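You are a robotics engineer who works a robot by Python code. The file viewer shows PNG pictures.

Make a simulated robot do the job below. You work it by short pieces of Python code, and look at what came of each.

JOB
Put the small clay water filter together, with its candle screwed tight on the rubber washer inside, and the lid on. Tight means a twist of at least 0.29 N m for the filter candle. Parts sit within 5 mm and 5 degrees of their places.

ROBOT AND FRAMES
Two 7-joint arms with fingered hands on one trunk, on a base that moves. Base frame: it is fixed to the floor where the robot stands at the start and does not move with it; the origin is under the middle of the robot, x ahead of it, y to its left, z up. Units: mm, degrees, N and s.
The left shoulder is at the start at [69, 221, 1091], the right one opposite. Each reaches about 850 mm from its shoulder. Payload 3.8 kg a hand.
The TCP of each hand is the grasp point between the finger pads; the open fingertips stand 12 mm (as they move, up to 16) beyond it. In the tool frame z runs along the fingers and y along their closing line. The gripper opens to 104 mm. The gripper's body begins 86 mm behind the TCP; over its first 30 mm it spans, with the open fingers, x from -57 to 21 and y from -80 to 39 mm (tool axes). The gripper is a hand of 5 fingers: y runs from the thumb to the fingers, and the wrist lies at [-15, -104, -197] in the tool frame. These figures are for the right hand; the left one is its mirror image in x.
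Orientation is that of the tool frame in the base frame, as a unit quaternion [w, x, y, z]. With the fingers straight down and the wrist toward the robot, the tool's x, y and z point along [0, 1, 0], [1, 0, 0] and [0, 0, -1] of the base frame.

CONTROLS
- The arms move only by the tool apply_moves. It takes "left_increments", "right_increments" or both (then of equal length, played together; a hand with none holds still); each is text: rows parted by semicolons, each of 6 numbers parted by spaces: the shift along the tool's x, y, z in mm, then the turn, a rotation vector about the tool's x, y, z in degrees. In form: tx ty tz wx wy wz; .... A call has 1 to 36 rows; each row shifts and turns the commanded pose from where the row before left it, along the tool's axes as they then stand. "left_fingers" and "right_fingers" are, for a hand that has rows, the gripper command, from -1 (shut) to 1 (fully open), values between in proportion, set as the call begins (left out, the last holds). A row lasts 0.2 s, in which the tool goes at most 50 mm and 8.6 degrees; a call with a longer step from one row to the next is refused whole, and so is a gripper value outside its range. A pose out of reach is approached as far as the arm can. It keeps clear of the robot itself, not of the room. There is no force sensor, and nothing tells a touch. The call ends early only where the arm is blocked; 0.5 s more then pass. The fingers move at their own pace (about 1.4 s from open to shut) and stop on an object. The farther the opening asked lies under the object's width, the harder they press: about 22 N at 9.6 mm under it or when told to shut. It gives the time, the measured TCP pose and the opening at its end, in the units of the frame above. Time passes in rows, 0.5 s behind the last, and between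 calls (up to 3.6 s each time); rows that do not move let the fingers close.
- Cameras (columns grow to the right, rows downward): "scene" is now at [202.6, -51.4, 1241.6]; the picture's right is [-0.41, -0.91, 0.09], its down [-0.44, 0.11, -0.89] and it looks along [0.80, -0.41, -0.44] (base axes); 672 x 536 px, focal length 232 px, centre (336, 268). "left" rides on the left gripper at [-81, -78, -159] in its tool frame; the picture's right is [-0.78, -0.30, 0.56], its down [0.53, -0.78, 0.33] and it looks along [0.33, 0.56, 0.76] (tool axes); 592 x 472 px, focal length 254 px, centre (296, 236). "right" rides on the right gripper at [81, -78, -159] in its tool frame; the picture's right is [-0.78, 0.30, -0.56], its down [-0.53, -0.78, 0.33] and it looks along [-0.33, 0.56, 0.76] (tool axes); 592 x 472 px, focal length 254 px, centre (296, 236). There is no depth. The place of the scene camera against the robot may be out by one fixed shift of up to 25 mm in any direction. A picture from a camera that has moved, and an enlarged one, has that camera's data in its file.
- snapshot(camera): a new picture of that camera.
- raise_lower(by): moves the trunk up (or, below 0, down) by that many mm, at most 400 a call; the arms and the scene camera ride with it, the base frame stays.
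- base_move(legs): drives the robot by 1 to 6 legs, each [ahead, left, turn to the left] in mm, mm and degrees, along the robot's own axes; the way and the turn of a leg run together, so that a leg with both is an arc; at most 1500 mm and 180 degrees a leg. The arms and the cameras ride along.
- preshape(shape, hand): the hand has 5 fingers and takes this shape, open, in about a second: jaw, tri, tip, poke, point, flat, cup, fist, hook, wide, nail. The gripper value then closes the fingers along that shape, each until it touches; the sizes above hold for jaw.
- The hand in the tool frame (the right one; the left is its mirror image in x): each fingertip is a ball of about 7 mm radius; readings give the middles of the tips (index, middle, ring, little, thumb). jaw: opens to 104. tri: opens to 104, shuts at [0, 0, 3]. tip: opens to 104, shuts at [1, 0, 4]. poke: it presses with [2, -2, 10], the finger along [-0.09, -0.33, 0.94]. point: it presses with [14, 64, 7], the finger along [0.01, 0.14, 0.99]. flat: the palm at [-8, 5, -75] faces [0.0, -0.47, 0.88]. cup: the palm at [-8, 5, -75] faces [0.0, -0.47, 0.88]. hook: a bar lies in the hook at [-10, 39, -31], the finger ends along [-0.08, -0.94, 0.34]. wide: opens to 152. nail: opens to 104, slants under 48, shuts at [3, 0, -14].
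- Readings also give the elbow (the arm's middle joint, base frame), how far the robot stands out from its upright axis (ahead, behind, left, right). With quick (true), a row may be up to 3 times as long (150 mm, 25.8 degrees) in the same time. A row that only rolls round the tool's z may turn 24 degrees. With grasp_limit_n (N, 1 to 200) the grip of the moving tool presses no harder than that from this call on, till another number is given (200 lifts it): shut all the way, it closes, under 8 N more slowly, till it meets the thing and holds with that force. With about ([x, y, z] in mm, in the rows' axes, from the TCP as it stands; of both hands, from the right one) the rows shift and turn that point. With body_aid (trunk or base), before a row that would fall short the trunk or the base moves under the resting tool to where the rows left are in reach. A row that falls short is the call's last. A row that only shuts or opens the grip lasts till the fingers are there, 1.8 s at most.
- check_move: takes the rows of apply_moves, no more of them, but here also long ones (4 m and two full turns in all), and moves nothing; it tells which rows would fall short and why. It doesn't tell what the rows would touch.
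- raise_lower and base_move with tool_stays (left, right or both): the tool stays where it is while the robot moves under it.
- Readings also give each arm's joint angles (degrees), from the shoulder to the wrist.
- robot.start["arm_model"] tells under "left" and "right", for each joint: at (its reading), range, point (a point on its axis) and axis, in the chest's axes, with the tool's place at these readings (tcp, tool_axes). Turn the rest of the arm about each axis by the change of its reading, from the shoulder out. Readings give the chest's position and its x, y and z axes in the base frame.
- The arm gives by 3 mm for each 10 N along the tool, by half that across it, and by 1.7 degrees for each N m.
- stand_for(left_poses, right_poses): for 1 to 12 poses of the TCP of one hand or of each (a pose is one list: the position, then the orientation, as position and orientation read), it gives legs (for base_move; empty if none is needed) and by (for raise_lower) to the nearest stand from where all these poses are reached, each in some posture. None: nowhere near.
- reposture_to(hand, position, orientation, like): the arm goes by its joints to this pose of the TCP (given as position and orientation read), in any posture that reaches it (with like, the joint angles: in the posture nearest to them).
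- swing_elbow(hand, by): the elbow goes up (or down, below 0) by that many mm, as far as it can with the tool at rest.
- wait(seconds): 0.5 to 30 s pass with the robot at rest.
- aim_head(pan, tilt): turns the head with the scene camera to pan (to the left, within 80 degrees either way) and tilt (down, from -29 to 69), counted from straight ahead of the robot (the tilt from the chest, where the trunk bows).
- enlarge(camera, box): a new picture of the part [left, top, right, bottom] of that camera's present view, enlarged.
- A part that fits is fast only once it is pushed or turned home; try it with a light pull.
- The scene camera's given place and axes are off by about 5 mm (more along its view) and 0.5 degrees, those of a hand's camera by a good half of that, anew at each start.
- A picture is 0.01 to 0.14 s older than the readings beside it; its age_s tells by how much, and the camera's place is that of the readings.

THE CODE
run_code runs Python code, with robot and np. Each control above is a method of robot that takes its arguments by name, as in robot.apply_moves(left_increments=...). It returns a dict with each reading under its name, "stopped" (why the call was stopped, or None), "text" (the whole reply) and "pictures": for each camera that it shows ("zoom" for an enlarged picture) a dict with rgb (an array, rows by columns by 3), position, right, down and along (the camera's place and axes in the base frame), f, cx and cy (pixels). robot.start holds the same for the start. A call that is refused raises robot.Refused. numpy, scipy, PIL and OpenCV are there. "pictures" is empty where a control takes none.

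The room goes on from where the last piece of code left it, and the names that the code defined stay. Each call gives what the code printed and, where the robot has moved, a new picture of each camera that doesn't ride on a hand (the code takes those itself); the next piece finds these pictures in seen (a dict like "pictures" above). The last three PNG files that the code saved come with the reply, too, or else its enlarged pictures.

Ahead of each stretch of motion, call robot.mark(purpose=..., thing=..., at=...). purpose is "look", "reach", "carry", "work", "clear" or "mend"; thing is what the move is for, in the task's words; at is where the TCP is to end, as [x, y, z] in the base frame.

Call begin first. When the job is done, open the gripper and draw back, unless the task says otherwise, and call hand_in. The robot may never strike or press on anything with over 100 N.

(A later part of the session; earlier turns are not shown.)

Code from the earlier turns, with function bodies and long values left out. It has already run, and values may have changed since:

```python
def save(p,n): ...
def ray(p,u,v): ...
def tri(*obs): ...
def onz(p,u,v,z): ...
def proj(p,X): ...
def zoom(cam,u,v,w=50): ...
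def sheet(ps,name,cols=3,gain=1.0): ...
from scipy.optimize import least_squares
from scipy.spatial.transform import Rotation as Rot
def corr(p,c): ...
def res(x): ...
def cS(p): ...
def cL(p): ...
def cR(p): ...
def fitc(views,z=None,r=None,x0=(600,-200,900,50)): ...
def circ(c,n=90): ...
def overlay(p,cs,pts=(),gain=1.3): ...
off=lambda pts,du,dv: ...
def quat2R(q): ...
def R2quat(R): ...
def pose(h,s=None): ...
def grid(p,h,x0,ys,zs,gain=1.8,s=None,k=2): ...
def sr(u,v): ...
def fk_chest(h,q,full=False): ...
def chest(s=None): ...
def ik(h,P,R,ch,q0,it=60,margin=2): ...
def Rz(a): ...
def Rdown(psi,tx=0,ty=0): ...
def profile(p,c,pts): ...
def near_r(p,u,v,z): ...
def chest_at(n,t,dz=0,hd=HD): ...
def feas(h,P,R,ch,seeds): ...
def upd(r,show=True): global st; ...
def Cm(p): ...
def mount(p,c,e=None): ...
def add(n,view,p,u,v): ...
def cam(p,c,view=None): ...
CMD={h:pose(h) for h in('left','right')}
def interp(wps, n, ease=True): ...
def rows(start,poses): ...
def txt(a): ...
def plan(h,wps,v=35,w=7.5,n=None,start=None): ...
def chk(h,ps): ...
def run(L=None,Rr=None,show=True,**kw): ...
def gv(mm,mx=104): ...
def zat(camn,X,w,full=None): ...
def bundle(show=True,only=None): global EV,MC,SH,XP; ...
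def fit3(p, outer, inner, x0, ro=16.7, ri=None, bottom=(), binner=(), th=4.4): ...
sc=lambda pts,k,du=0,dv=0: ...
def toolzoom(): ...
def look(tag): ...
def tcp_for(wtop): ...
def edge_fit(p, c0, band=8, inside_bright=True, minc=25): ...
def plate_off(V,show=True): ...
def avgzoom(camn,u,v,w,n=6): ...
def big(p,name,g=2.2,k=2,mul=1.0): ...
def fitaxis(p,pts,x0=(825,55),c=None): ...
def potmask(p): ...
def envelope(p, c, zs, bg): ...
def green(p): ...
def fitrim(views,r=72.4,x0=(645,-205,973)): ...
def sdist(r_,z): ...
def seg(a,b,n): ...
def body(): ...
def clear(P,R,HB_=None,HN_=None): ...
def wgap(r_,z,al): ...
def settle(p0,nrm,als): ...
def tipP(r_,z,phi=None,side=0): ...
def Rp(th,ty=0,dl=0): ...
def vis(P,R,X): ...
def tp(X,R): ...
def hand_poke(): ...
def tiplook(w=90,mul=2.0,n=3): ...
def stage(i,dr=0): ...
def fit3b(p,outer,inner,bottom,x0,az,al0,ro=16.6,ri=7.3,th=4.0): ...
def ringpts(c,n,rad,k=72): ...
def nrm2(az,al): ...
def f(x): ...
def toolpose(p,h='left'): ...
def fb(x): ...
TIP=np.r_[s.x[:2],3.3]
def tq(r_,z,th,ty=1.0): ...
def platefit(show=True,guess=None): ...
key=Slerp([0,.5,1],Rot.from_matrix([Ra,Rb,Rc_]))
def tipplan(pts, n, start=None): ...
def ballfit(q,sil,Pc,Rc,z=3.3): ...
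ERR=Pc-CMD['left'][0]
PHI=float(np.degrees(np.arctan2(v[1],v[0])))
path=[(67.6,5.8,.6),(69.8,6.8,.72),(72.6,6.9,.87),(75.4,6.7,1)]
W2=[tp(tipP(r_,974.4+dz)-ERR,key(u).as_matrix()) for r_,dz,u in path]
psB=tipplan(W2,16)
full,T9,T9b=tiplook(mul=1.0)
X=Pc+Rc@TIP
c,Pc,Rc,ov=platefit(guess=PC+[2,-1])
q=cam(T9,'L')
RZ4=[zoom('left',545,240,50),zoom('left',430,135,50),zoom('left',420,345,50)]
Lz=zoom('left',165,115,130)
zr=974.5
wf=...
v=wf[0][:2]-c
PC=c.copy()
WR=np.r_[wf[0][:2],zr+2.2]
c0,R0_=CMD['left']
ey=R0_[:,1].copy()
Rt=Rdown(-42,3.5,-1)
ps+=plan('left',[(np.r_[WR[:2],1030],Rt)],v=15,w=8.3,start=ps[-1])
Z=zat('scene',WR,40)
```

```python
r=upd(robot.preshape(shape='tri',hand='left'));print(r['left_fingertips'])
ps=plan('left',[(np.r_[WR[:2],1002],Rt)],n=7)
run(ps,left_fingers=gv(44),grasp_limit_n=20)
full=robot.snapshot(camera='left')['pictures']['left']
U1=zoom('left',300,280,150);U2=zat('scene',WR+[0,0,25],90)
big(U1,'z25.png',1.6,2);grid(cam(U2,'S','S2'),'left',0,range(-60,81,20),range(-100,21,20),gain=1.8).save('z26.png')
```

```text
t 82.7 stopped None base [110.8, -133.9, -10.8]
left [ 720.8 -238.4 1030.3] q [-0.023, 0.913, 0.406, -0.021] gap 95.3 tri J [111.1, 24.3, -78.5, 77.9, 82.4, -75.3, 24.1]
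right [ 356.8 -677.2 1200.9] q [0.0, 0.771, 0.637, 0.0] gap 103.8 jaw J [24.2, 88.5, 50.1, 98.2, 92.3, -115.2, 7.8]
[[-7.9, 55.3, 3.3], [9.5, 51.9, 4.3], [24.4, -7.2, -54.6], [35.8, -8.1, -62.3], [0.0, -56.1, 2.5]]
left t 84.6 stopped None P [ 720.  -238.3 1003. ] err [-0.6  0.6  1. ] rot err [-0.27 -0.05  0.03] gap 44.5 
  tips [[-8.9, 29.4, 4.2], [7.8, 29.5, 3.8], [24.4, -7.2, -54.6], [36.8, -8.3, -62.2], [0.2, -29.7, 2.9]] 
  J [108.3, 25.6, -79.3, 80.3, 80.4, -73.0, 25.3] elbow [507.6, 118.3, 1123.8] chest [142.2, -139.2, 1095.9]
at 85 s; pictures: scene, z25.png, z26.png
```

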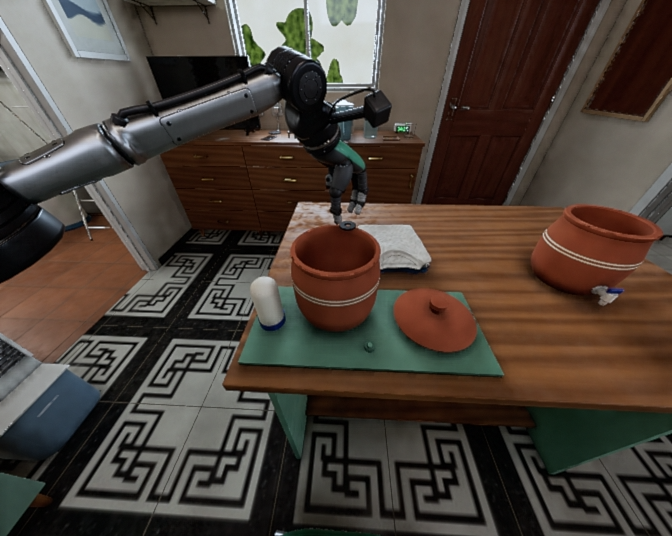

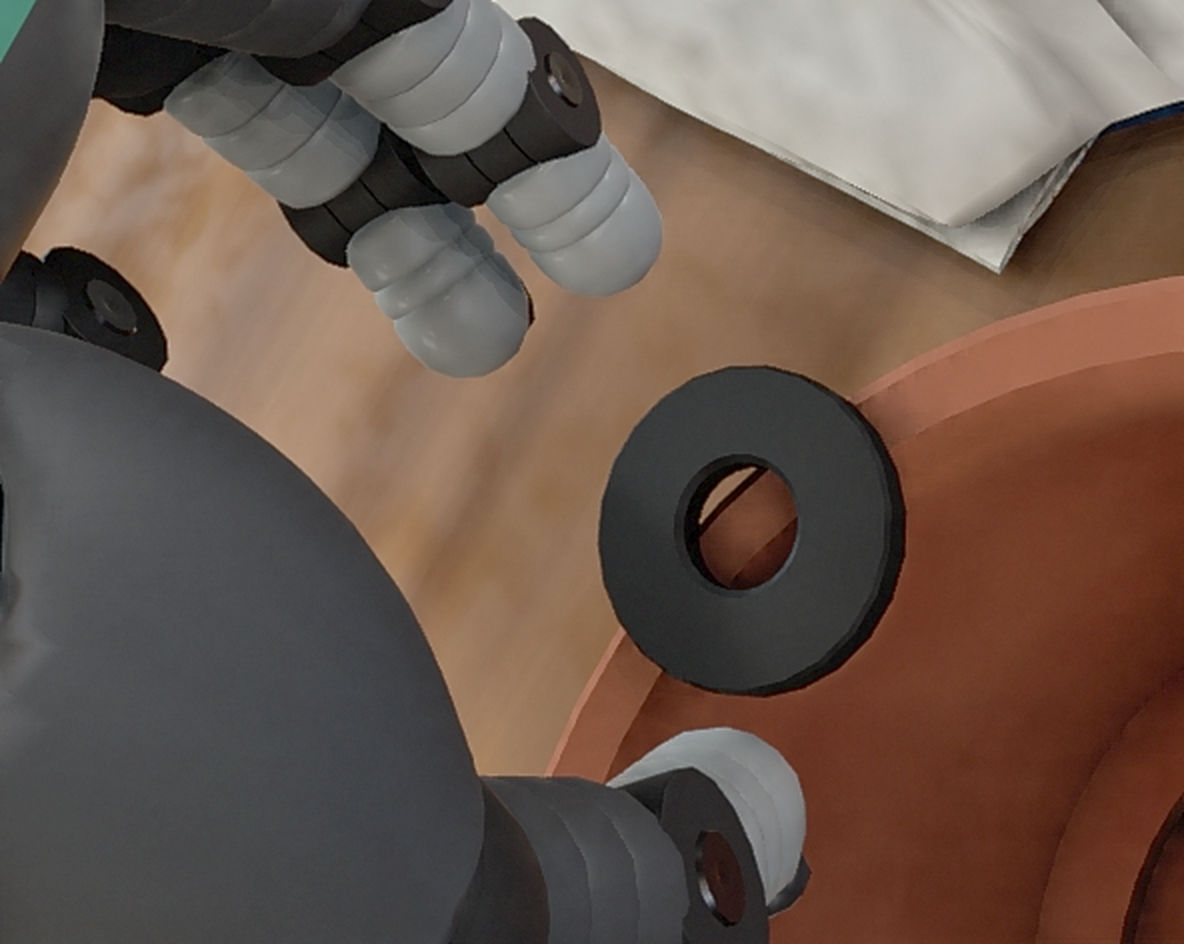

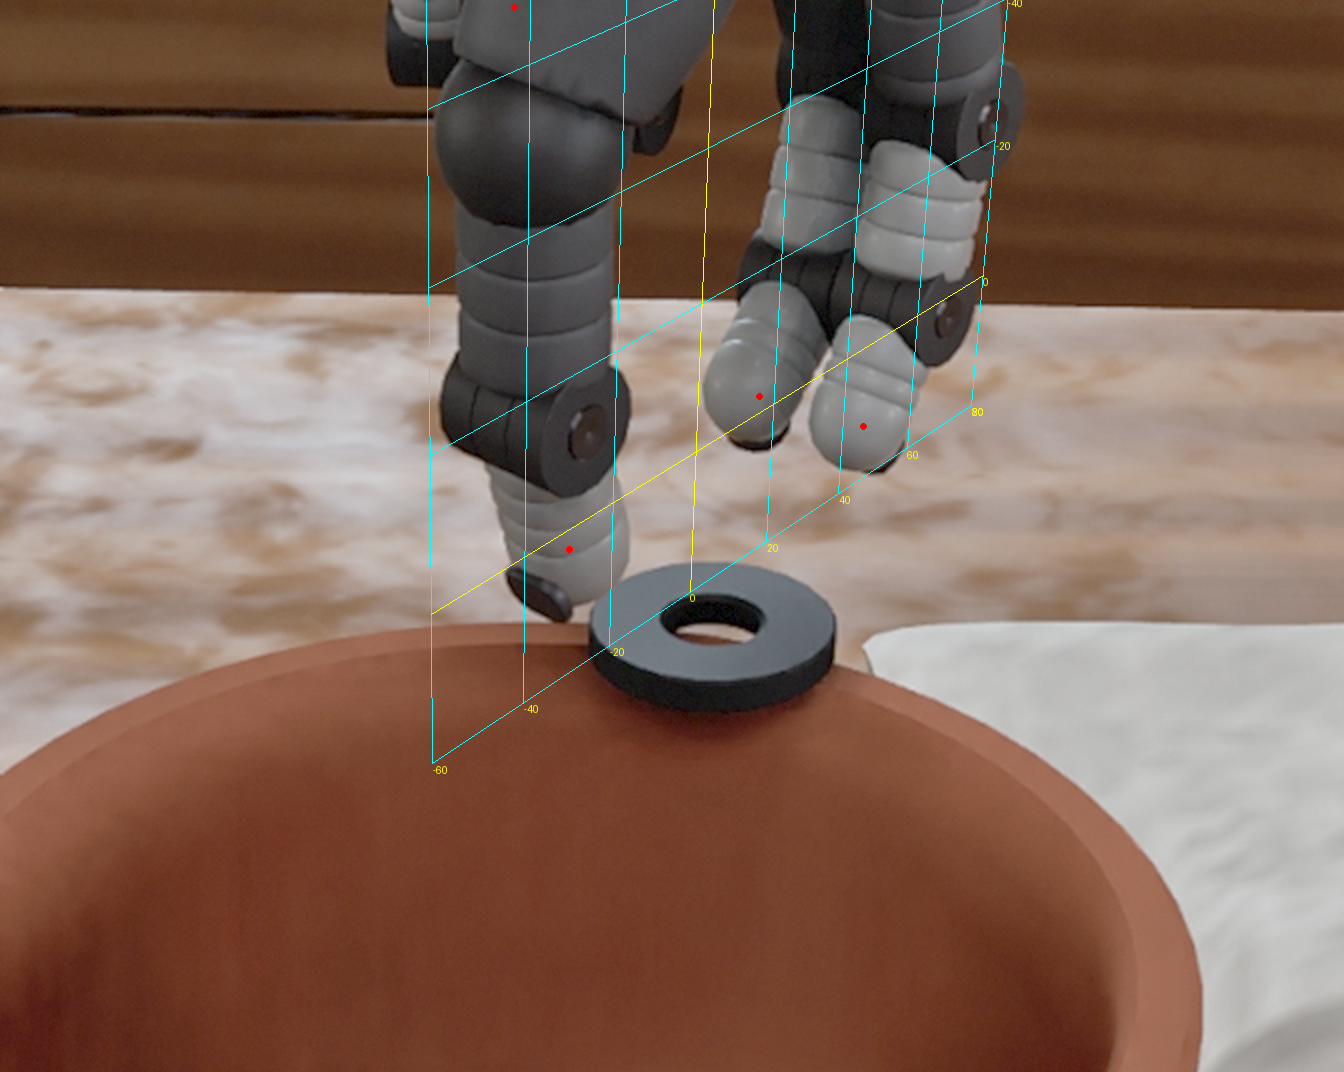

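```python
Pc,Rc=toolpose(U1);ql=cam(U1,'L');qs=cam(U2,'S','S2')
pts={'index':((596,231),(860,420)),'middle':((463,311),(753,390)),'thumb':((718,818),(571,548)),'washer':((738,523),(713,619))}
Xs={}
for k,(a,b) in pts.items():
    X,e=tri((ql,a[0]/2,a[1]/2),(qs,b[0]/2,b[1]/2));Xs[k]=X;print(k,X,e,(Rc.T@(X-Pc)).round(1))
print('ERR',(Pc-CMD['left'][0]).round(1))
wf=fitc([(ql,sc([(600,545),(615,465),(665,400),(730,368),(800,378),(860,430),(886,510),(875,590),(830,655),(760,690),(685,683),(625,630)],2))],r=16.8,x0=(720,-238,979,17));print(wf)
for u,v in[(895,445),(1000,390),(1150,355),(660,672),(610,775)]:print(np.linalg.norm(onz(ql,u/2,v/2,974)[:2]-PC).round(1),end=' ')
c,_,_,ov=platefit()
```

```text
index [ 733.5 -262.9  999.4] [0.4, 0.4] [-10.   27.6   1.9]
middle [ 745.6 -250.6  999. ] [0.3, 0.3] [ 7.3 28.3  2. ]
thumb [ 697.4 -218.1 1002.4] [0.3, 0.3] [ -1.  -29.3   2. ]
washer [ 717.7 -240.7  979.5] [0.2, 0.2] [-3.7  2.2 23.2]
ERR [-0.7  1.8  0.7]
(array([ 720.2, -240. ,  974.7,   16.8]), np.float64(0.22))
71.2 71.5 71.0 71.7 71.3 plate [ 652.8  -205.92] n 119 inl 119 ERR [-0.74  1.82  0.72]
at 85 s; pictures: 350_zoom.png, 351_zoom.png, 352_zoom.png
```

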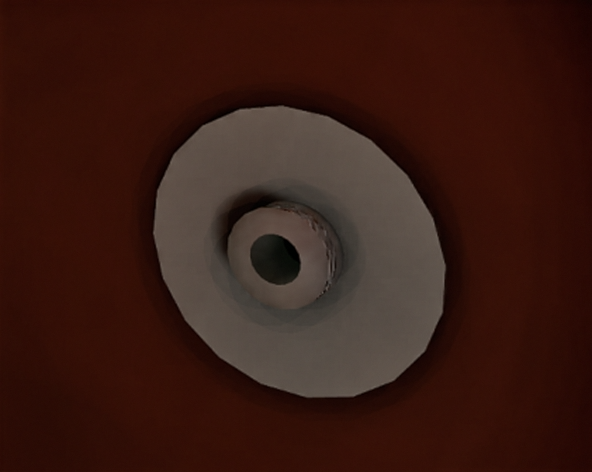

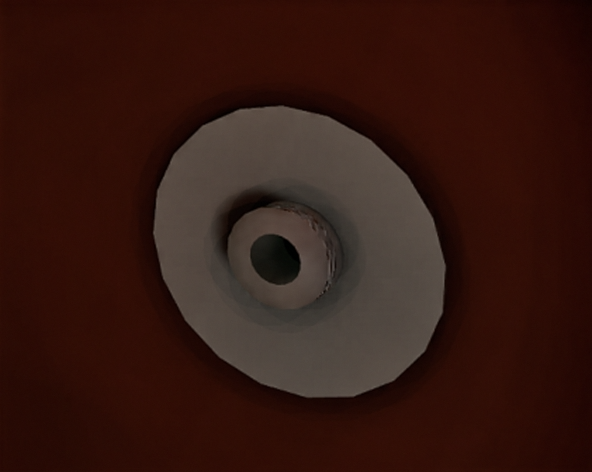

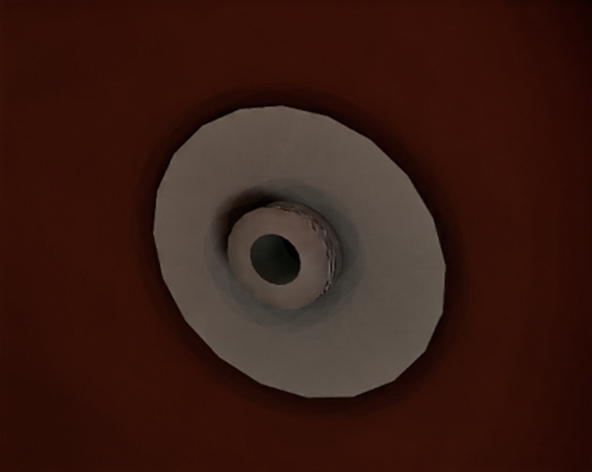

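```python
PC=c.copy()
c0,R0_=CMD['left'];Rg=Rdown(-42,2.5,-1)
Wmid=Xs['washer']-[0,0,2.5];GT=np.array([-1.2,0.3,2.2])
tg=Wmid-Rg@GT-(Pc-c0);print(tg)
ps=plan('left',[(np.r_[tg[:2],tg[2]+10],Rg),(tg,Rg)],n=6)
run(ps)
U3=zoom('left',300,280,150);U4=zat('scene',WR+[0,0,8],60)
big(U3,'z27.png',1.6,2);big(U4,'z28.png',1.8,2)
```

```text
[ 719.11654443 -241.46219514  978.46581424]
left t 86.1 stopped None P [ 719.1 -241.5  979. ] err [-0.  -0.   0.5] rot err [-0.08  0.36 -0.07] gap 44.5 
  tips [[-8.9, 29.4, 4.2], [7.8, 29.5, 3.8], [24.4, -7.2, -54.6], [37.0, -7.8, -60.6], [0.2, -29.7, 2.9]] 
  J [106.8, 26.7, -81.6, 82.7, 78.9, -69.6, 27.2] elbow [511.6, 122.4, 1114.7] chest [142.9, -139.5, 1097.2]
at 86 s; pictures: scene, z27.png, z28.png
```

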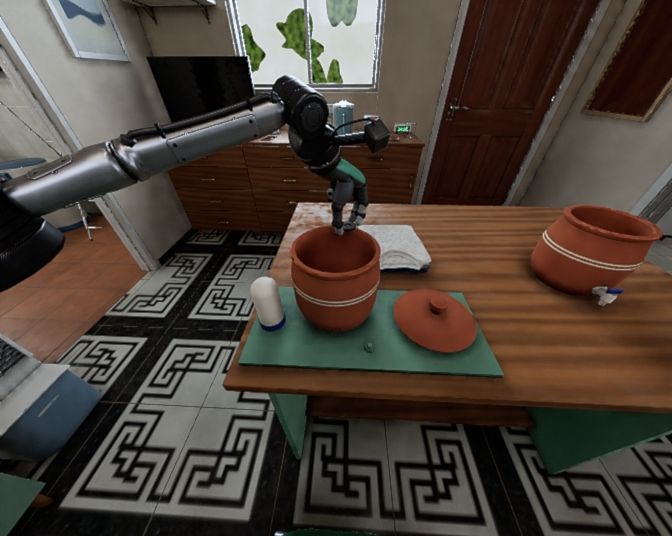

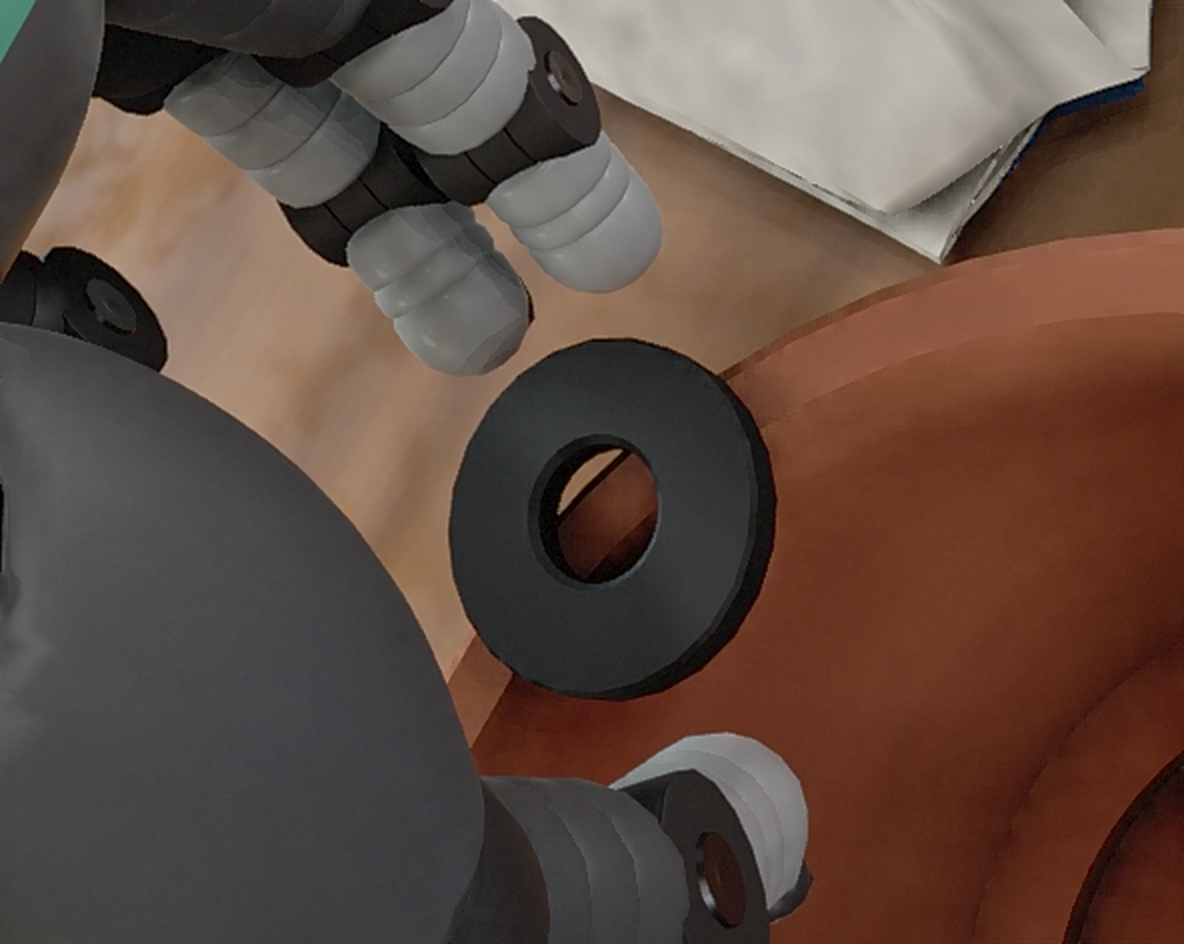

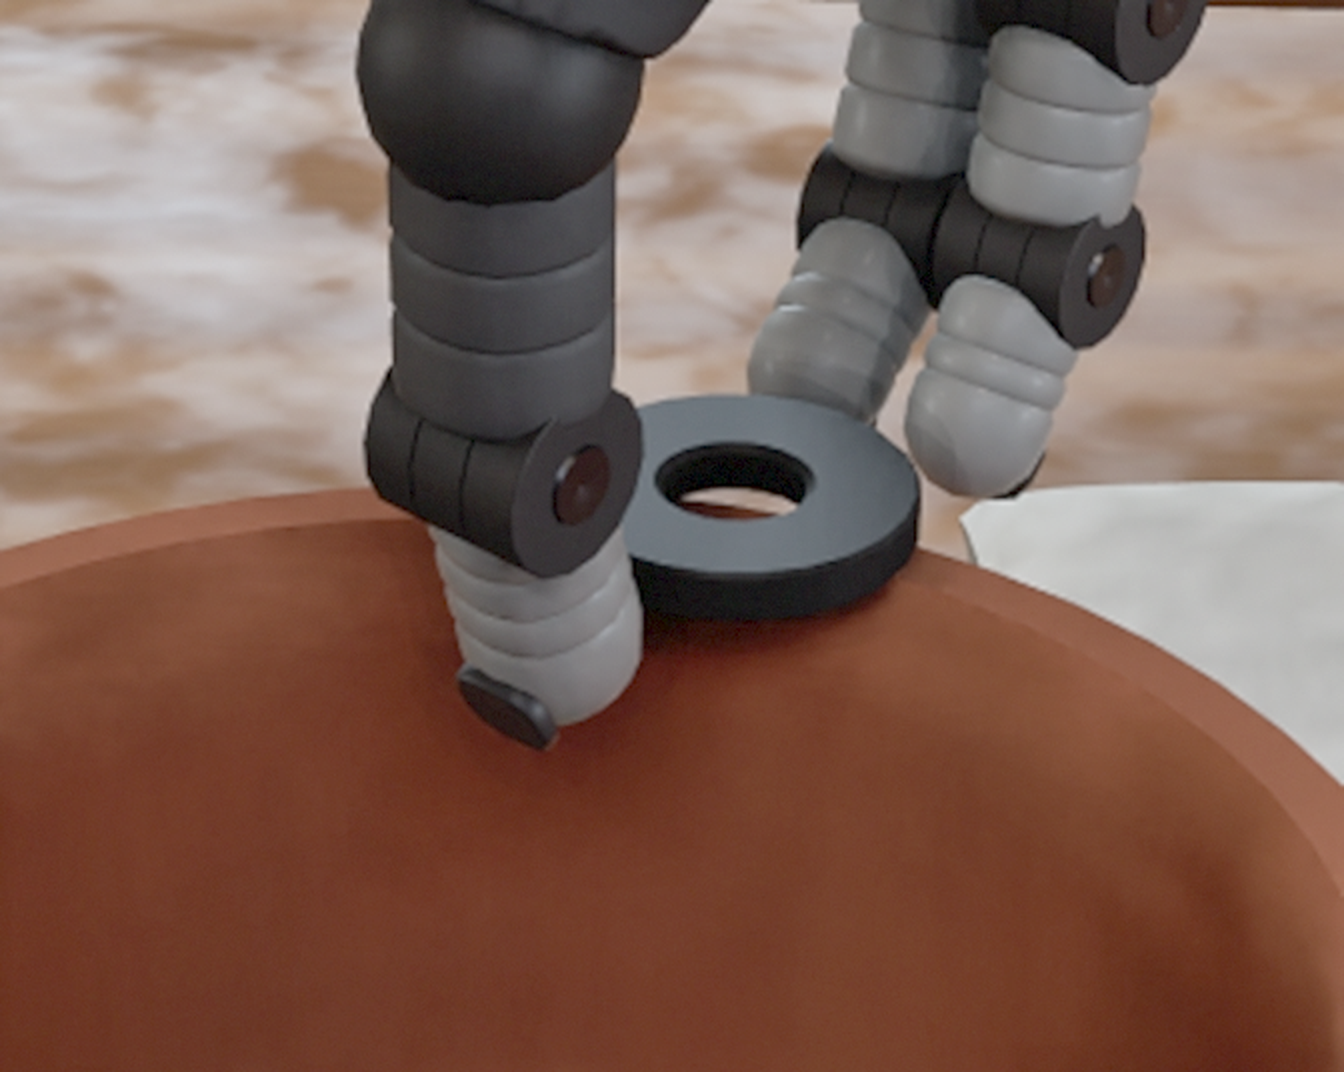

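```python
Pc,Rc=toolpose(U3);ql=cam(U3,'L');qs=cam(U4,'S','S2')
pts={'index':((597,228),(977,426)),'middle':((463,309),(818,372)),'thumb':((719,822),(553,637)),'washer':((594,512),(735,480))}
Xs={}
for k,(a,b) in pts.items():
    X,e=tri((ql,a[0]/2,a[1]/2),(qs,b[0]/2,b[1]/2));Xs[k]=X;print(k,X,e,(Rc.T@(X-Pc)).round(1))
Wm=Xs['washer']-[0,0,2.5]
for k in('index','middle','thumb'):print(k,'dz',(Xs[k][2]-Wm[2]).round(1),'dist',np.linalg.norm((Xs[k]-Wm)[:2]).round(1))
print('mid in tool',(Rc.T@(Wm-Pc)).round(1),'ERR',(Pc-CMD['left'][0]).round(1))
```

```text
index [ 736.3 -267.7  973. ] [0.1, 0.1] [-8.3 29.6  4.9]
middle [ 748.1 -254.9  973.4] [0.2, 0.2] [ 9.1 29.8  4.1]
thumb [ 698.7 -221.7  975.9] [0.2, 0.2] [  0.7 -29.2   4.4]
washer [ 721.3 -241.8  977.5] [0.1, 0.1] [0.8 1.  1.5]
index dz -2.0 dist 29.9
middle dz -1.6 dist 29.8
thumb dz 0.9 dist 30.2
mid in tool [0.8 1.1 4. ] ERR [ 1.  -0.3  0.6]
at 86 s; pictures: none, as the robot has not moved
```

```python
c0,R0_=CMD['left'];Rg=Rdown(-42,2.0,-1)
tg=c0+[0.3,0,0.6]
run([(tg,Rg)]*6,left_fingers=gv(30.3),grasp_limit_n=3)
U5=zoom('left',300,280,150);U6=zat('scene',WR+[0,0,8],60)
sheet([U5,U6],'z29.png',2,1.8)
```

```text
left t 87.5 stopped None P [ 719.5 -242.   979.4] err [ 0.1 -0.5  0.3] rot err [0.13 0.17 0.14] gap 30.7 
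  tips [[-9.1, 23.6, 3.9], [9.4, 21.7, 4.6], [25.1, -7.3, -56.5], [37.4, -7.9, -62.5], [-0.3, -23.0, 2.7]] 
  J [106.9, 26.8, -81.6, 83.1, 78.5, -69.3, 27.4] elbow [508.0, 124.9, 1115.7] chest [142.8, -139.6, 1097.2]
at 88 s; pictures: scene, z29.png
```

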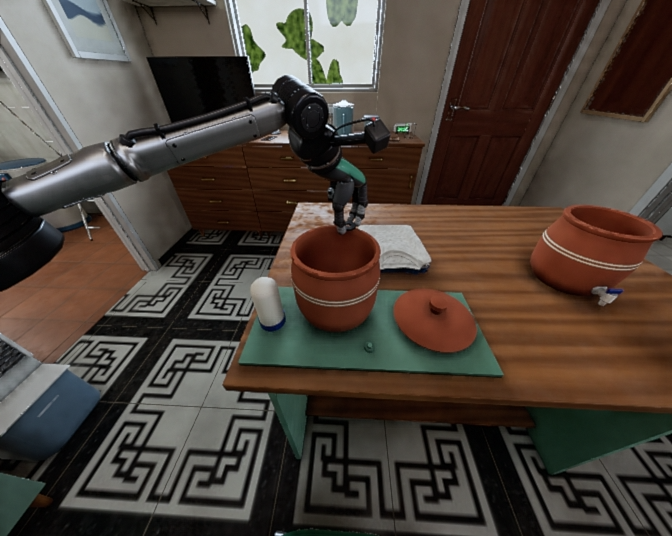

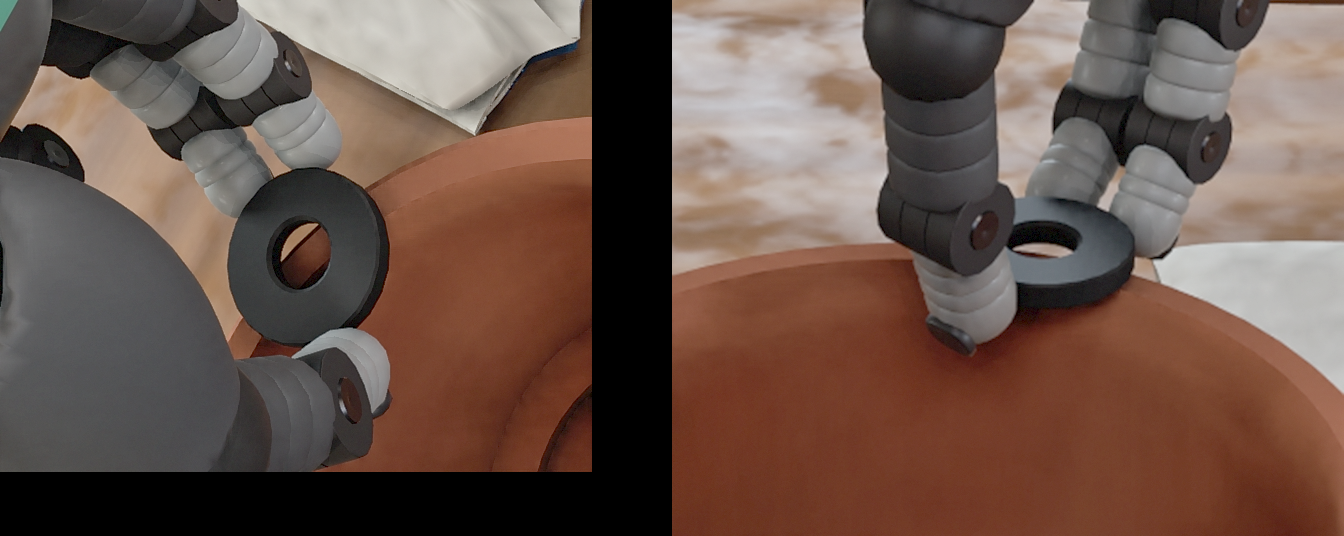

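```python
robot.mark(purpose='carry',thing='rubber washer',at=[*PC.round(1),847])
c0=CMD['left'][0]
run([(c0+[0,0,1],Rg),(c0+[0,0,3],Rg),(c0+[0,0,5],Rg)])
U7=zoom('left',300,280,150);U8=zat('scene',WR+[0,0,8],60)
sheet([U5,U7,U8],'z30.png',2,1.8)
```

```text
left t 88.6 stopped None P [ 720.4 -241.5  983.2] err [ 1.  -0.  -0.9] rot err [0.13 0.17 0.14] gap 30.4 
  tips [[-8.4, 22.2, 3.9], [9.4, 21.7, 4.6], [25.1, -7.3, -56.5], [37.4, -7.9, -62.5], [-0.3, -23.0, 2.7]] 
  J [107.2, 26.7, -81.2, 82.8, 78.8, -69.9, 27.1] elbow [511.4, 119.8, 1117.5] chest [142.8, -139.6, 1097.2]
at 89 s; pictures: scene, z30.png
```

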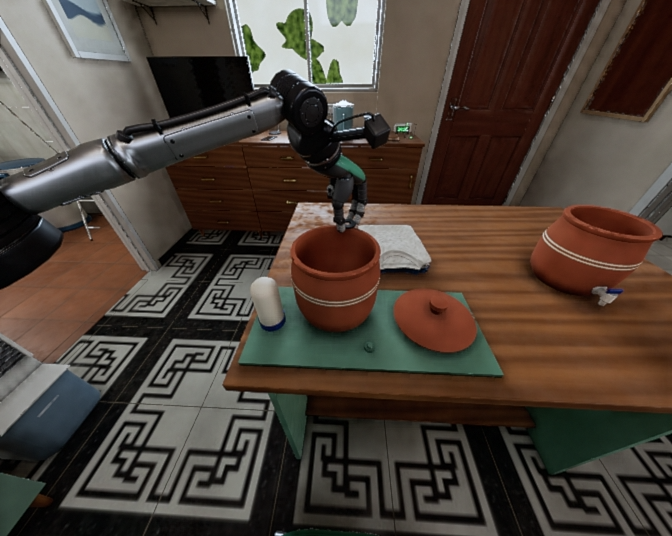

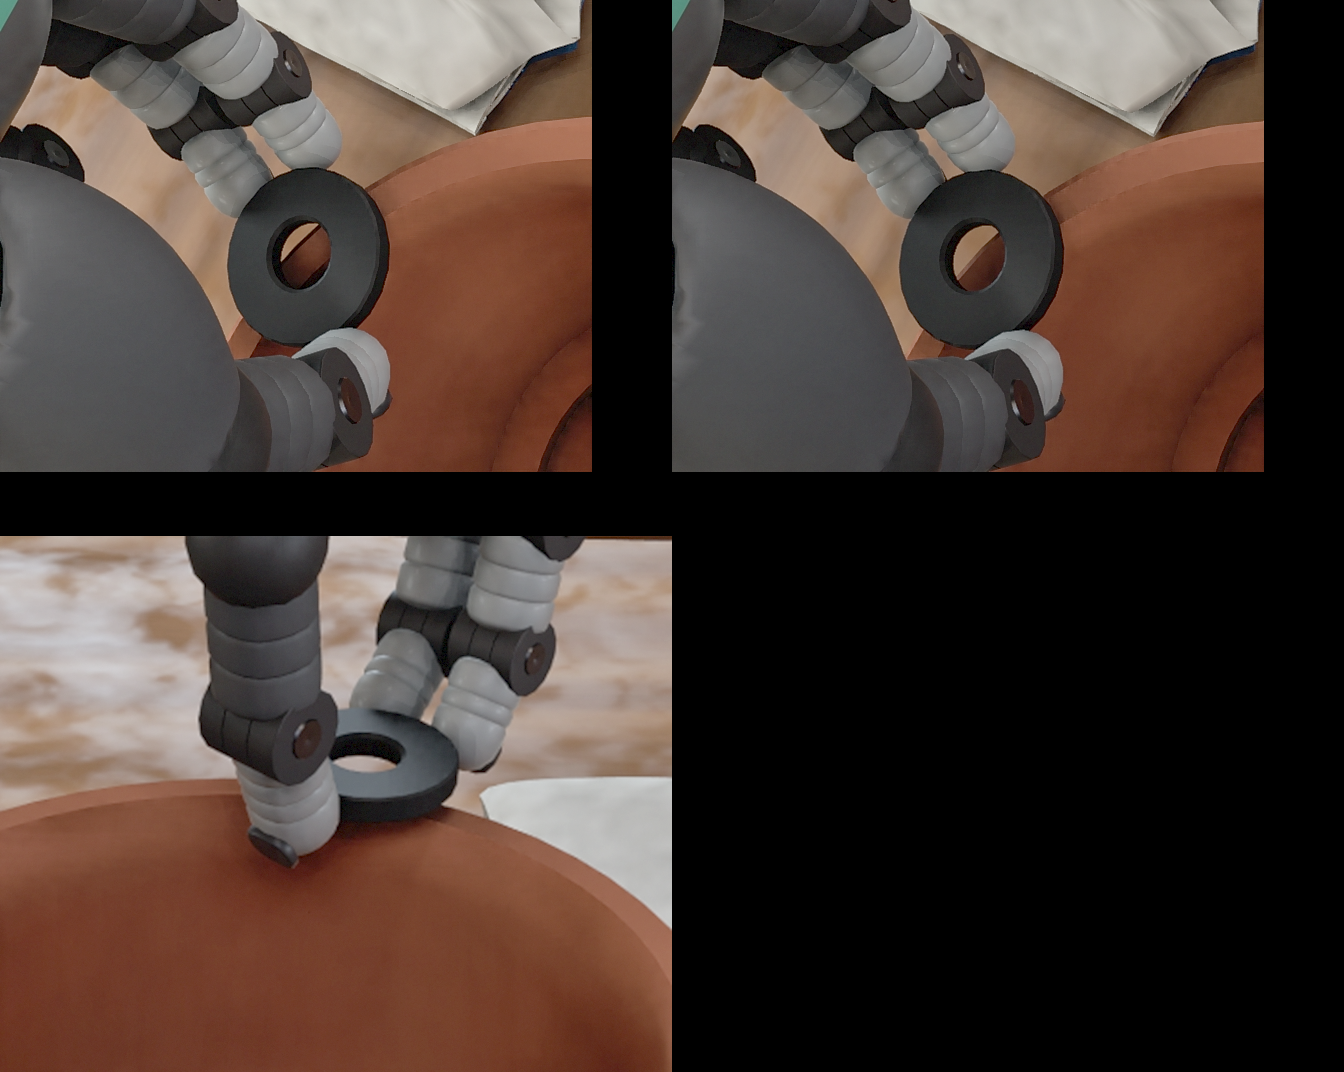

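```python
def hand_tri(g=31):
    B_,nm=body();keep=[i for i,(b,n) in enumerate(zip(B_,nm)) if not(n=='curl' and abs(b[0]-9)<1.5)]
    B_=[B_[i] for i in keep];nm=[nm[i] for i in keep];y=g/2+7.2;e=(g-31)/2
    for n,l in(('thumb',seg((-12,-30,-95,13),(-6,-36,-72,15),2)+seg((0,-42-e*.4,-52,11),(0,-31-e*.8,-20,9),3)),
               ('index',seg((-14,26,-82,9),(-11,41+e*.4,-38,8),3)+[(-9,35+e*.8,-11,8)]),('middle',seg((8,31,-81,9),(9,49+e*.4,-40,8),3)+[(9,38+e*.8,-11,8)])):
        for x in l:B_.append(np.array(x,float));nm.append(n)
    return np.array(B_),np.array(nm)
HT=hand_tri(38)
Pc,Rc=toolpose(U7);q=cam(U7,'L')
U9=zoom('left',305,284,60);big(U9,'z31.png',2.2,2)
o,d=ray(q,301,255);o=Rc.T@(o-Pc);d=Rc.T@d
for z in(1,2,3):print((o+d*(z-o[2])/d[2]).round(2))
WT=o+d*(1.8-o[2])/d[2]
for th in(6,7,8,9):
    for ty in(-1,-2.5,-4):
        R=Rdown(-42,th,ty);X=np.r_[PC,843];P=X-R@WT;print(th,ty,clear(P,R,*HT),'vis',vis(P,R,X),vis(P,R,np.r_[PC,830]),'entry',min(clear(P+[0,0,dz],R,*HT) for dz in range(0,130,5)))
```

```text
[-0.4   0.51  1.  ]
[0.09 0.99 2.  ]
[0.59 1.47 3.  ]
6 -1 (np.float64(0.5), 'ring') vis -2.9 -3.8 entry (np.float64(0.5), 'ring')
6 -2.5 (np.float64(-1.1), 'ring') vis -0.0 -1.9 entry (np.float64(-1.1), 'ring')
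6 -4 (np.float64(-3.0), 'ring') vis 2.8 1.0 entry (np.float64(-3.0), 'ring')
7 -1 (np.float64(2.0), 'ring') vis -1.4 -2.6 entry (np.float64(2.0), 'ring')
7 -2.5 (np.float64(1.0), 'ring') vis 1.5 -0.3 entry (np.float64(0.7), 'lMCP')
7 -4 (np.float64(-1.0), 'ring') vis 4.3 2.7 entry (np.float64(-1.2), 'lMCP')
8 -1 (np.float64(3.8), 'ring') vis 0.1 -1.8 entry (np.float64(1.9), 'lMCP')
8 -2.5 (np.float64(3.0), 'ring') vis 3.0 1.3 entry (np.float64(0.0), 'lMCP')
8 -4 (np.float64(1.0), 'ring') vis 5.9 4.3 entry (np.float64(-1.7), 'lMCP')
9 -1 (np.float64(5.6), 'ring') vis 1.5 -0.4 entry (np.float64(1.2), 'lMCP')
9 -2.5 (np.float64(4.4), 'ring') vis 4.4 2.8 entry (np.float64(-0.6), 'lMCP')
9 -4 (np.float64(2.8), 'heel') vis 7.4 5.9 entry (np.float64(-2.2), 'lMCP')
at 89 s; pictures: z31.png
```

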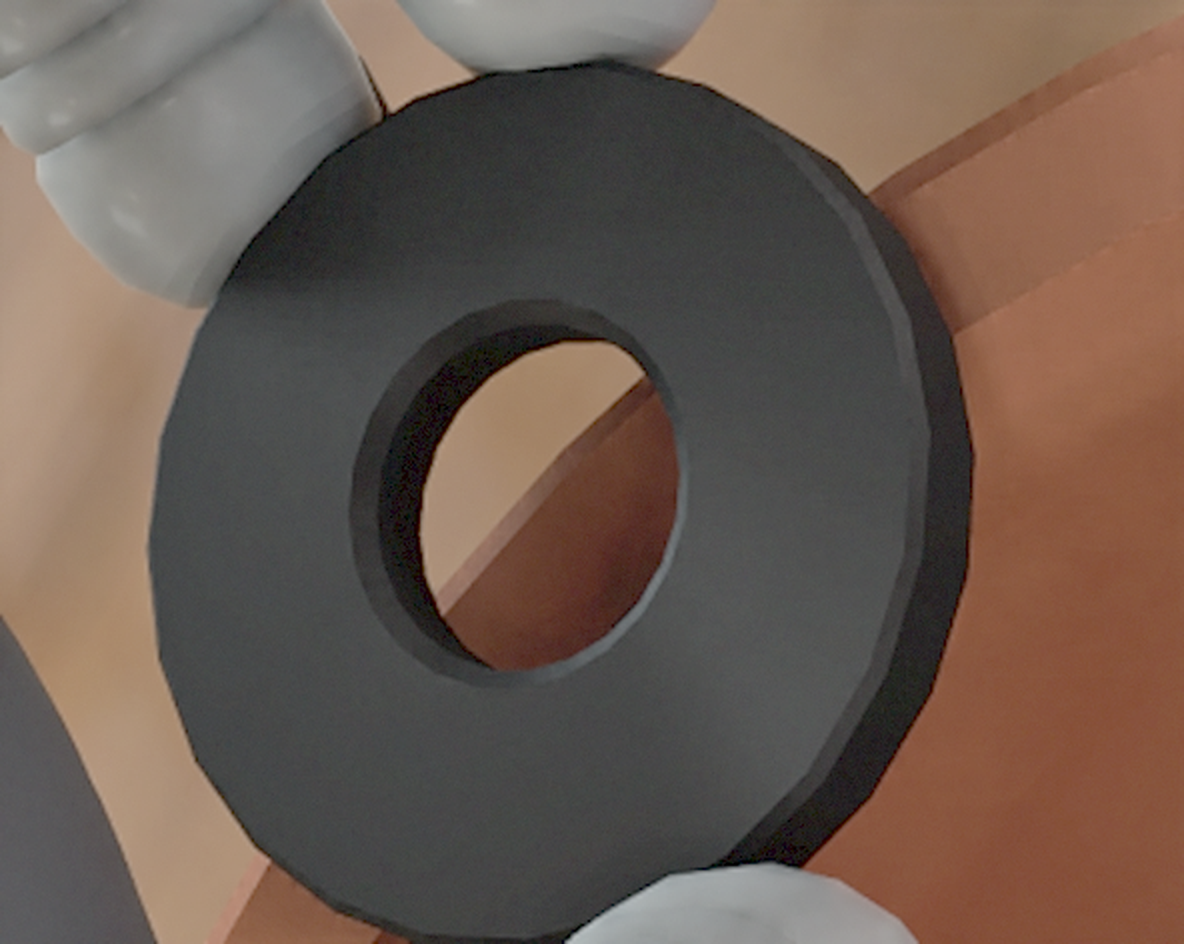

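```python
q9=cam(U9,'L');Pc,Rc=toolpose(U9)
E1=sc([(150,545),(163,430),(205,310),(160,660),(195,765),(260,852),(340,912),(930,440),(920,570),(885,680),(830,780),(470,78),(600,62)],2)
E2=sc([(975,455),(965,570),(930,690),(868,800),(955,340),(905,240)],2)
E3=sc([(350,520),(368,420),(425,340),(530,298),(620,328),(675,410),(690,490),(665,590),(600,660),(510,689),(425,660),(372,595)],2)
def f(x,ro):
    n=Rot.from_rotvec(np.radians([x[3],x[4],0])).as_matrix()[:,2];out=[]
    for pts,rad,dz in((E1,ro,-.5),(E2,ro,-x[6]),(E3,x[5],0)):
        c=x[:3]+n*dz
        for u,v in pts:
            o,d=ray(q9,u,v);X=o+d*((c-o)@n)/(d@n);out.append(np.linalg.norm(X-c)-rad)
    return np.array(out)
for ro in(16.9,17.0):
    s=least_squares(f,np.r_[Pc+Rc@WT,0,0,7.3,4.5],args=(ro,));print(ro,(Rc.T@(s.x[:3]-Pc)).round(2),s.x[3:].round(2),np.abs(s.fun).max().round(2))
```

```text
16.9 [0.19 0.87 1.98] [ 1.46 -1.22  7.34  4.26] 0.19
17.0 [0.65 1.32 2.92] [ 1.46 -1.22  7.38  4.28] 0.19
at 89 s; pictures: none, as the robot has not moved
```

```python
WT=np.array([0.15,0.9,1.9]);Ri=Rdown(-42,8,-2.5);ERR=np.array([0.2,0.5,0.6])
offd=Ri@np.array([-.85,-.5,0]);offd[2]=0
def wt(o,z,R=None):R=Ri if R is None else R;return (np.r_[PC,z]+offd*o-R@WT-ERR,R)
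c0=CMD['left'][0]
wps=[(c0+[-2,1,9],Rg),(np.array([690,-226,996]),Rdown(-42,5,-2)),wt(8,975),wt(8,930),wt(7,888),wt(2,868),wt(0,858)]
ps=plan('left',wps,v=15,w=3);print(len(ps),[float(clear(p[0]+ERR,p[1],*HT)[0]) for p in ps]);chk('left',ps)
run(ps)
def washlook():
    w=avgzoom('left',305,284,60,4);full=robot.snapshot(camera='left')['pictures']['left'];z=avgzoom('left',318,284,80,4)
    return dict(w=w,full=full,z=z)
def plateoff(V,guess):
    q=cam(V['z'],'L');Pc,Rc=toolpose(V['z']);c=np.r_[guess,822.2,17.88]
    for b in(30,12,6):
        pts=edge_fit(q,c,b,minc=12)
        f=lambda x:np.array([np.linalg.norm(onz(q,u,v,822.2)[:2]-x)-17.88 for u,v in pts])
        s=least_squares(f,c[:2],loss='cauchy',f_scale=.15);c[:2]=s.x
    pts=[p for p,e in zip(pts,s.fun) if abs(e)<.5]
    f2=lambda x:np.array([np.linalg.norm(onz(q,u,v,x[2])[:2]-x[:2])-17.88 for u,v in pts])
    s2=least_squares(f2,c[:3],loss='cauchy',f_scale=.15);w=Pc+Rc@WT
    print('n',len(pts),'plate',c[:2].round(2),'free',s2.x.round(2),'washer top',w.round(2),'need',(c[:2]-w[:2]).round(2),'need(free)',(s2.x[:2]-w[:2]).round(2),'ERR',(Pc-CMD['left'][0]).round(2))
    return c,w,q
V4=washlook();c,w,q=plateoff(V4,PC)
sheet([V4['full'],overlay(q,[c,(*c[:2],839,6)],[],1.0),V4['w'],U9],'z32.png',2,2.1)
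```

```text
20 [33.5, 34.5, 28.9, 23.7, 21.2, 19.2, 22.0, 26.6, 27.7, 25.2, 17.3, 12.6, 9.4, 10.7, 12.8, 9.3, 5.8, 5.0, 5.5, 5.7]
every row is in reach
left fingertips at the last pose, as now bent (base frame): [[662.0, -227.0, 854.0], [674.0, -214.0, 853.0], [671.0, -186.0, 915.0], [679.0, -177.0, 921.0], [635.0, -191.0, 860.0]]
left t 92.9 stopped None P [ 651.3 -206.5  859.9] err [-0.8 -0.5  0.5] rot err [-0.22  0.25  0.04] gap 30.4 
  tips [[-8.4, 22.2, 3.9], [9.4, 21.7, 4.6], [25.1, -7.3, -56.5], [37.4, -7.9, -62.5], [-0.3, -23.0, 2.7]] 
  J [96.5, 36.8, -87.0, 100.9, 71.0, -65.2, 37.1] elbow [495.3, 169.9, 1070.3] chest [141.3, -139.2, 1097.3]
n 55 plate [ 653.77 -207.42] free [ 653.94 -207.41  821.69] washer top [ 652.12 -206.21  858.79] need [ 1.64 -1.21] need(free) [ 1.82 -1.2 ] ERR [-0.47  0.22  1.39]
at 93 s; pictures: scene, z32.png
```

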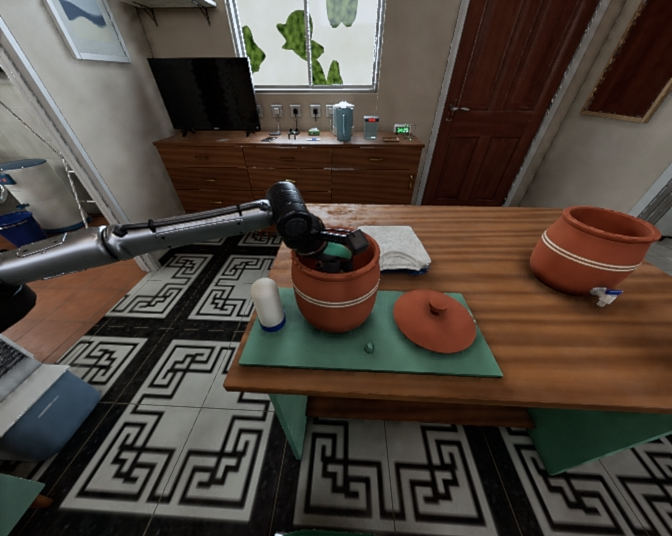

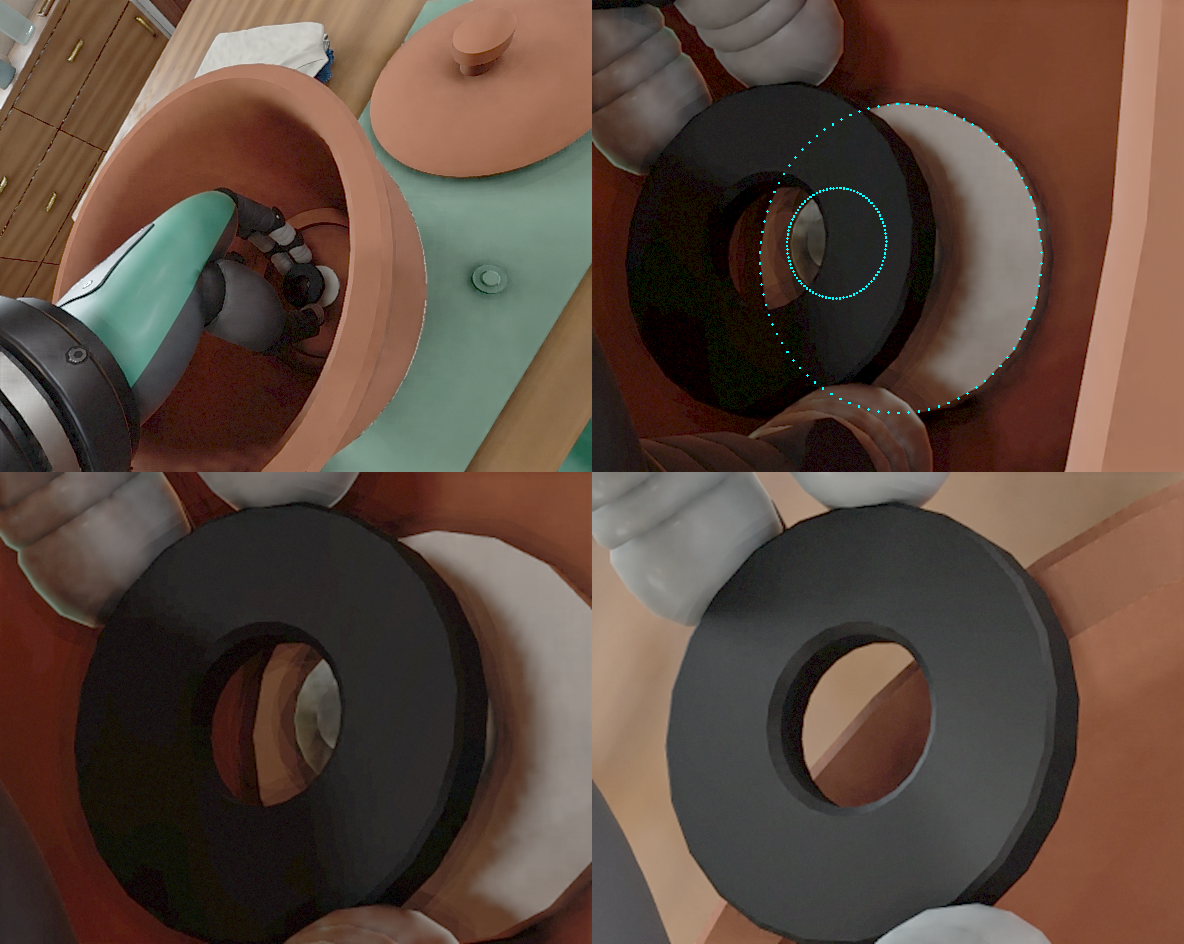

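```python
PC=c[:2].copy();c0=CMD['left'][0];d=np.array([1.73+.35,-1.2-.3,848.0-858.9])
run([(c0+d*[a,a,b],Ri) for a,b in((.3,.15),(.7,.45),(1,.75),(1,.93),(1,1))])
V5=washlook();c,w,q=plateoff(V5,PC)
sheet([overlay(q,[c,(*c[:2],837.8,6),(*c[:2],840.9,3)],[],1.0),V5['w']],'z33.png',2,2.1)
```

```text
left t 94.2 stopped None P [ 654.7 -207.8  848.6] err [ 0.5 -0.3  0.1] rot err [-0.22  0.25  0.04] gap 30.4 
  tips [[-8.4, 22.2, 3.9], [9.4, 21.7, 4.6], [25.1, -7.3, -56.5], [37.4, -7.9, -62.5], [-0.3, -23.0, 2.7]] 
  J [95.3, 36.3, -87.4, 99.9, 69.9, -64.1, 37.0] elbow [497.1, 170.2, 1062.5] chest [141.3, -139.2, 1097.3]
n 47 plate [ 653.9  -206.07] free [ 654.23 -206.05  821.28] washer top [ 654.98 -206.4   847.05] need [-1.07  0.33] need(free) [-0.75  0.35] ERR [0.3  1.53 0.55]
at 94 s; pictures: scene, z33.png
```

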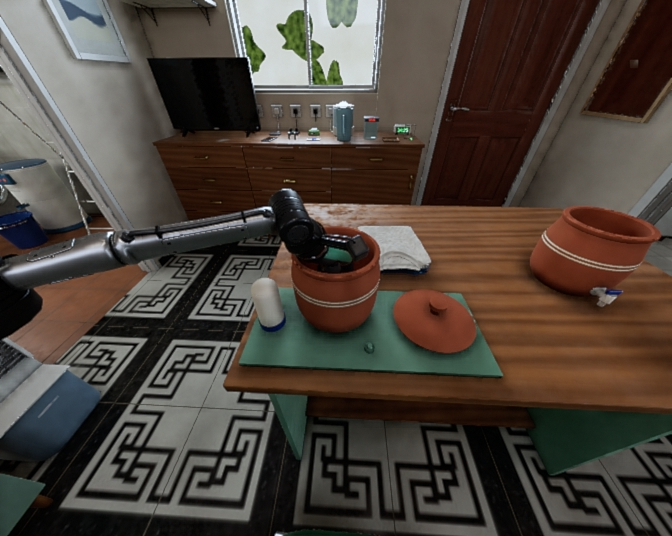

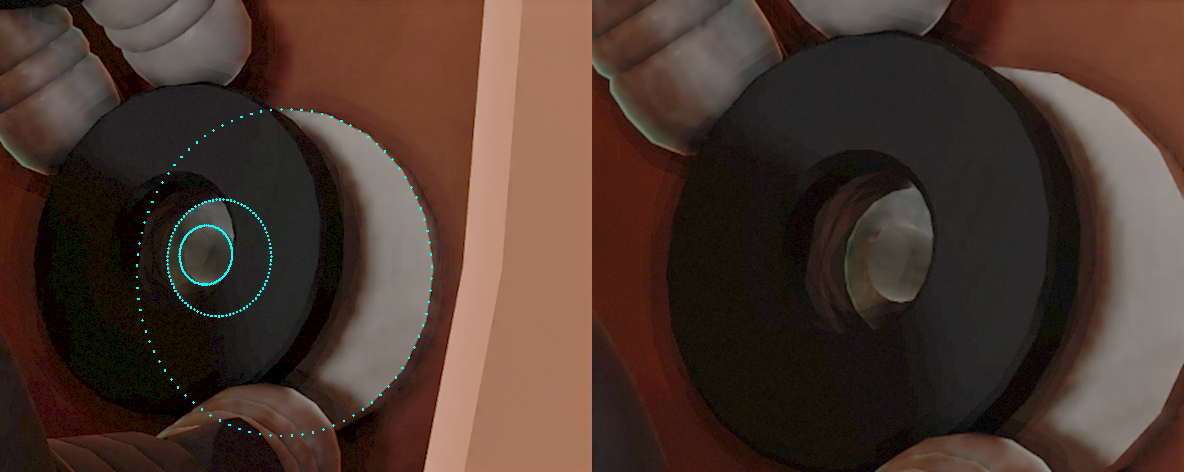

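```python
c0=CMD['left'][0];d=np.array([-0.55,0.0,-3.0])
run([(c0+d*[a,a,b],Ri) for a,b in((.8,.3),(1,.65),(1,1))])
V6=washlook();c,w,q=plateoff(V6,c[:2])
sheet([overlay(q,[c,(*c[:2],837.8,6),(*c[:2],840.9,3)],[],1.0),V6['w'],V5['w']],'z34.png',2,2.1)
```

```text
left t 95.2 stopped None P [ 653.4 -207.2  847.6] err [-0.2  0.3  2.1] rot err [-0.22  0.25  0.04] gap 30.4 
  tips [[-8.4, 22.2, 3.9], [9.4, 21.7, 4.6], [25.1, -7.3, -56.5], [37.4, -7.9, -62.5], [-0.3, -23.0, 2.7]] 
  J [95.1, 36.3, -87.5, 100.1, 69.6, -64.0, 37.2] elbow [497.4, 168.5, 1062.8] chest [141.2, -139.2, 1097.3]
n 24 plate [ 653.91 -207.32] free [ 654.96 -207.25  819.23] washer top [ 654.66 -207.89  843.66] need [-0.76  0.57] need(free) [0.3  0.63] ERR [0.53 0.04 0.16]
at 95 s; pictures: scene, z34.png
```

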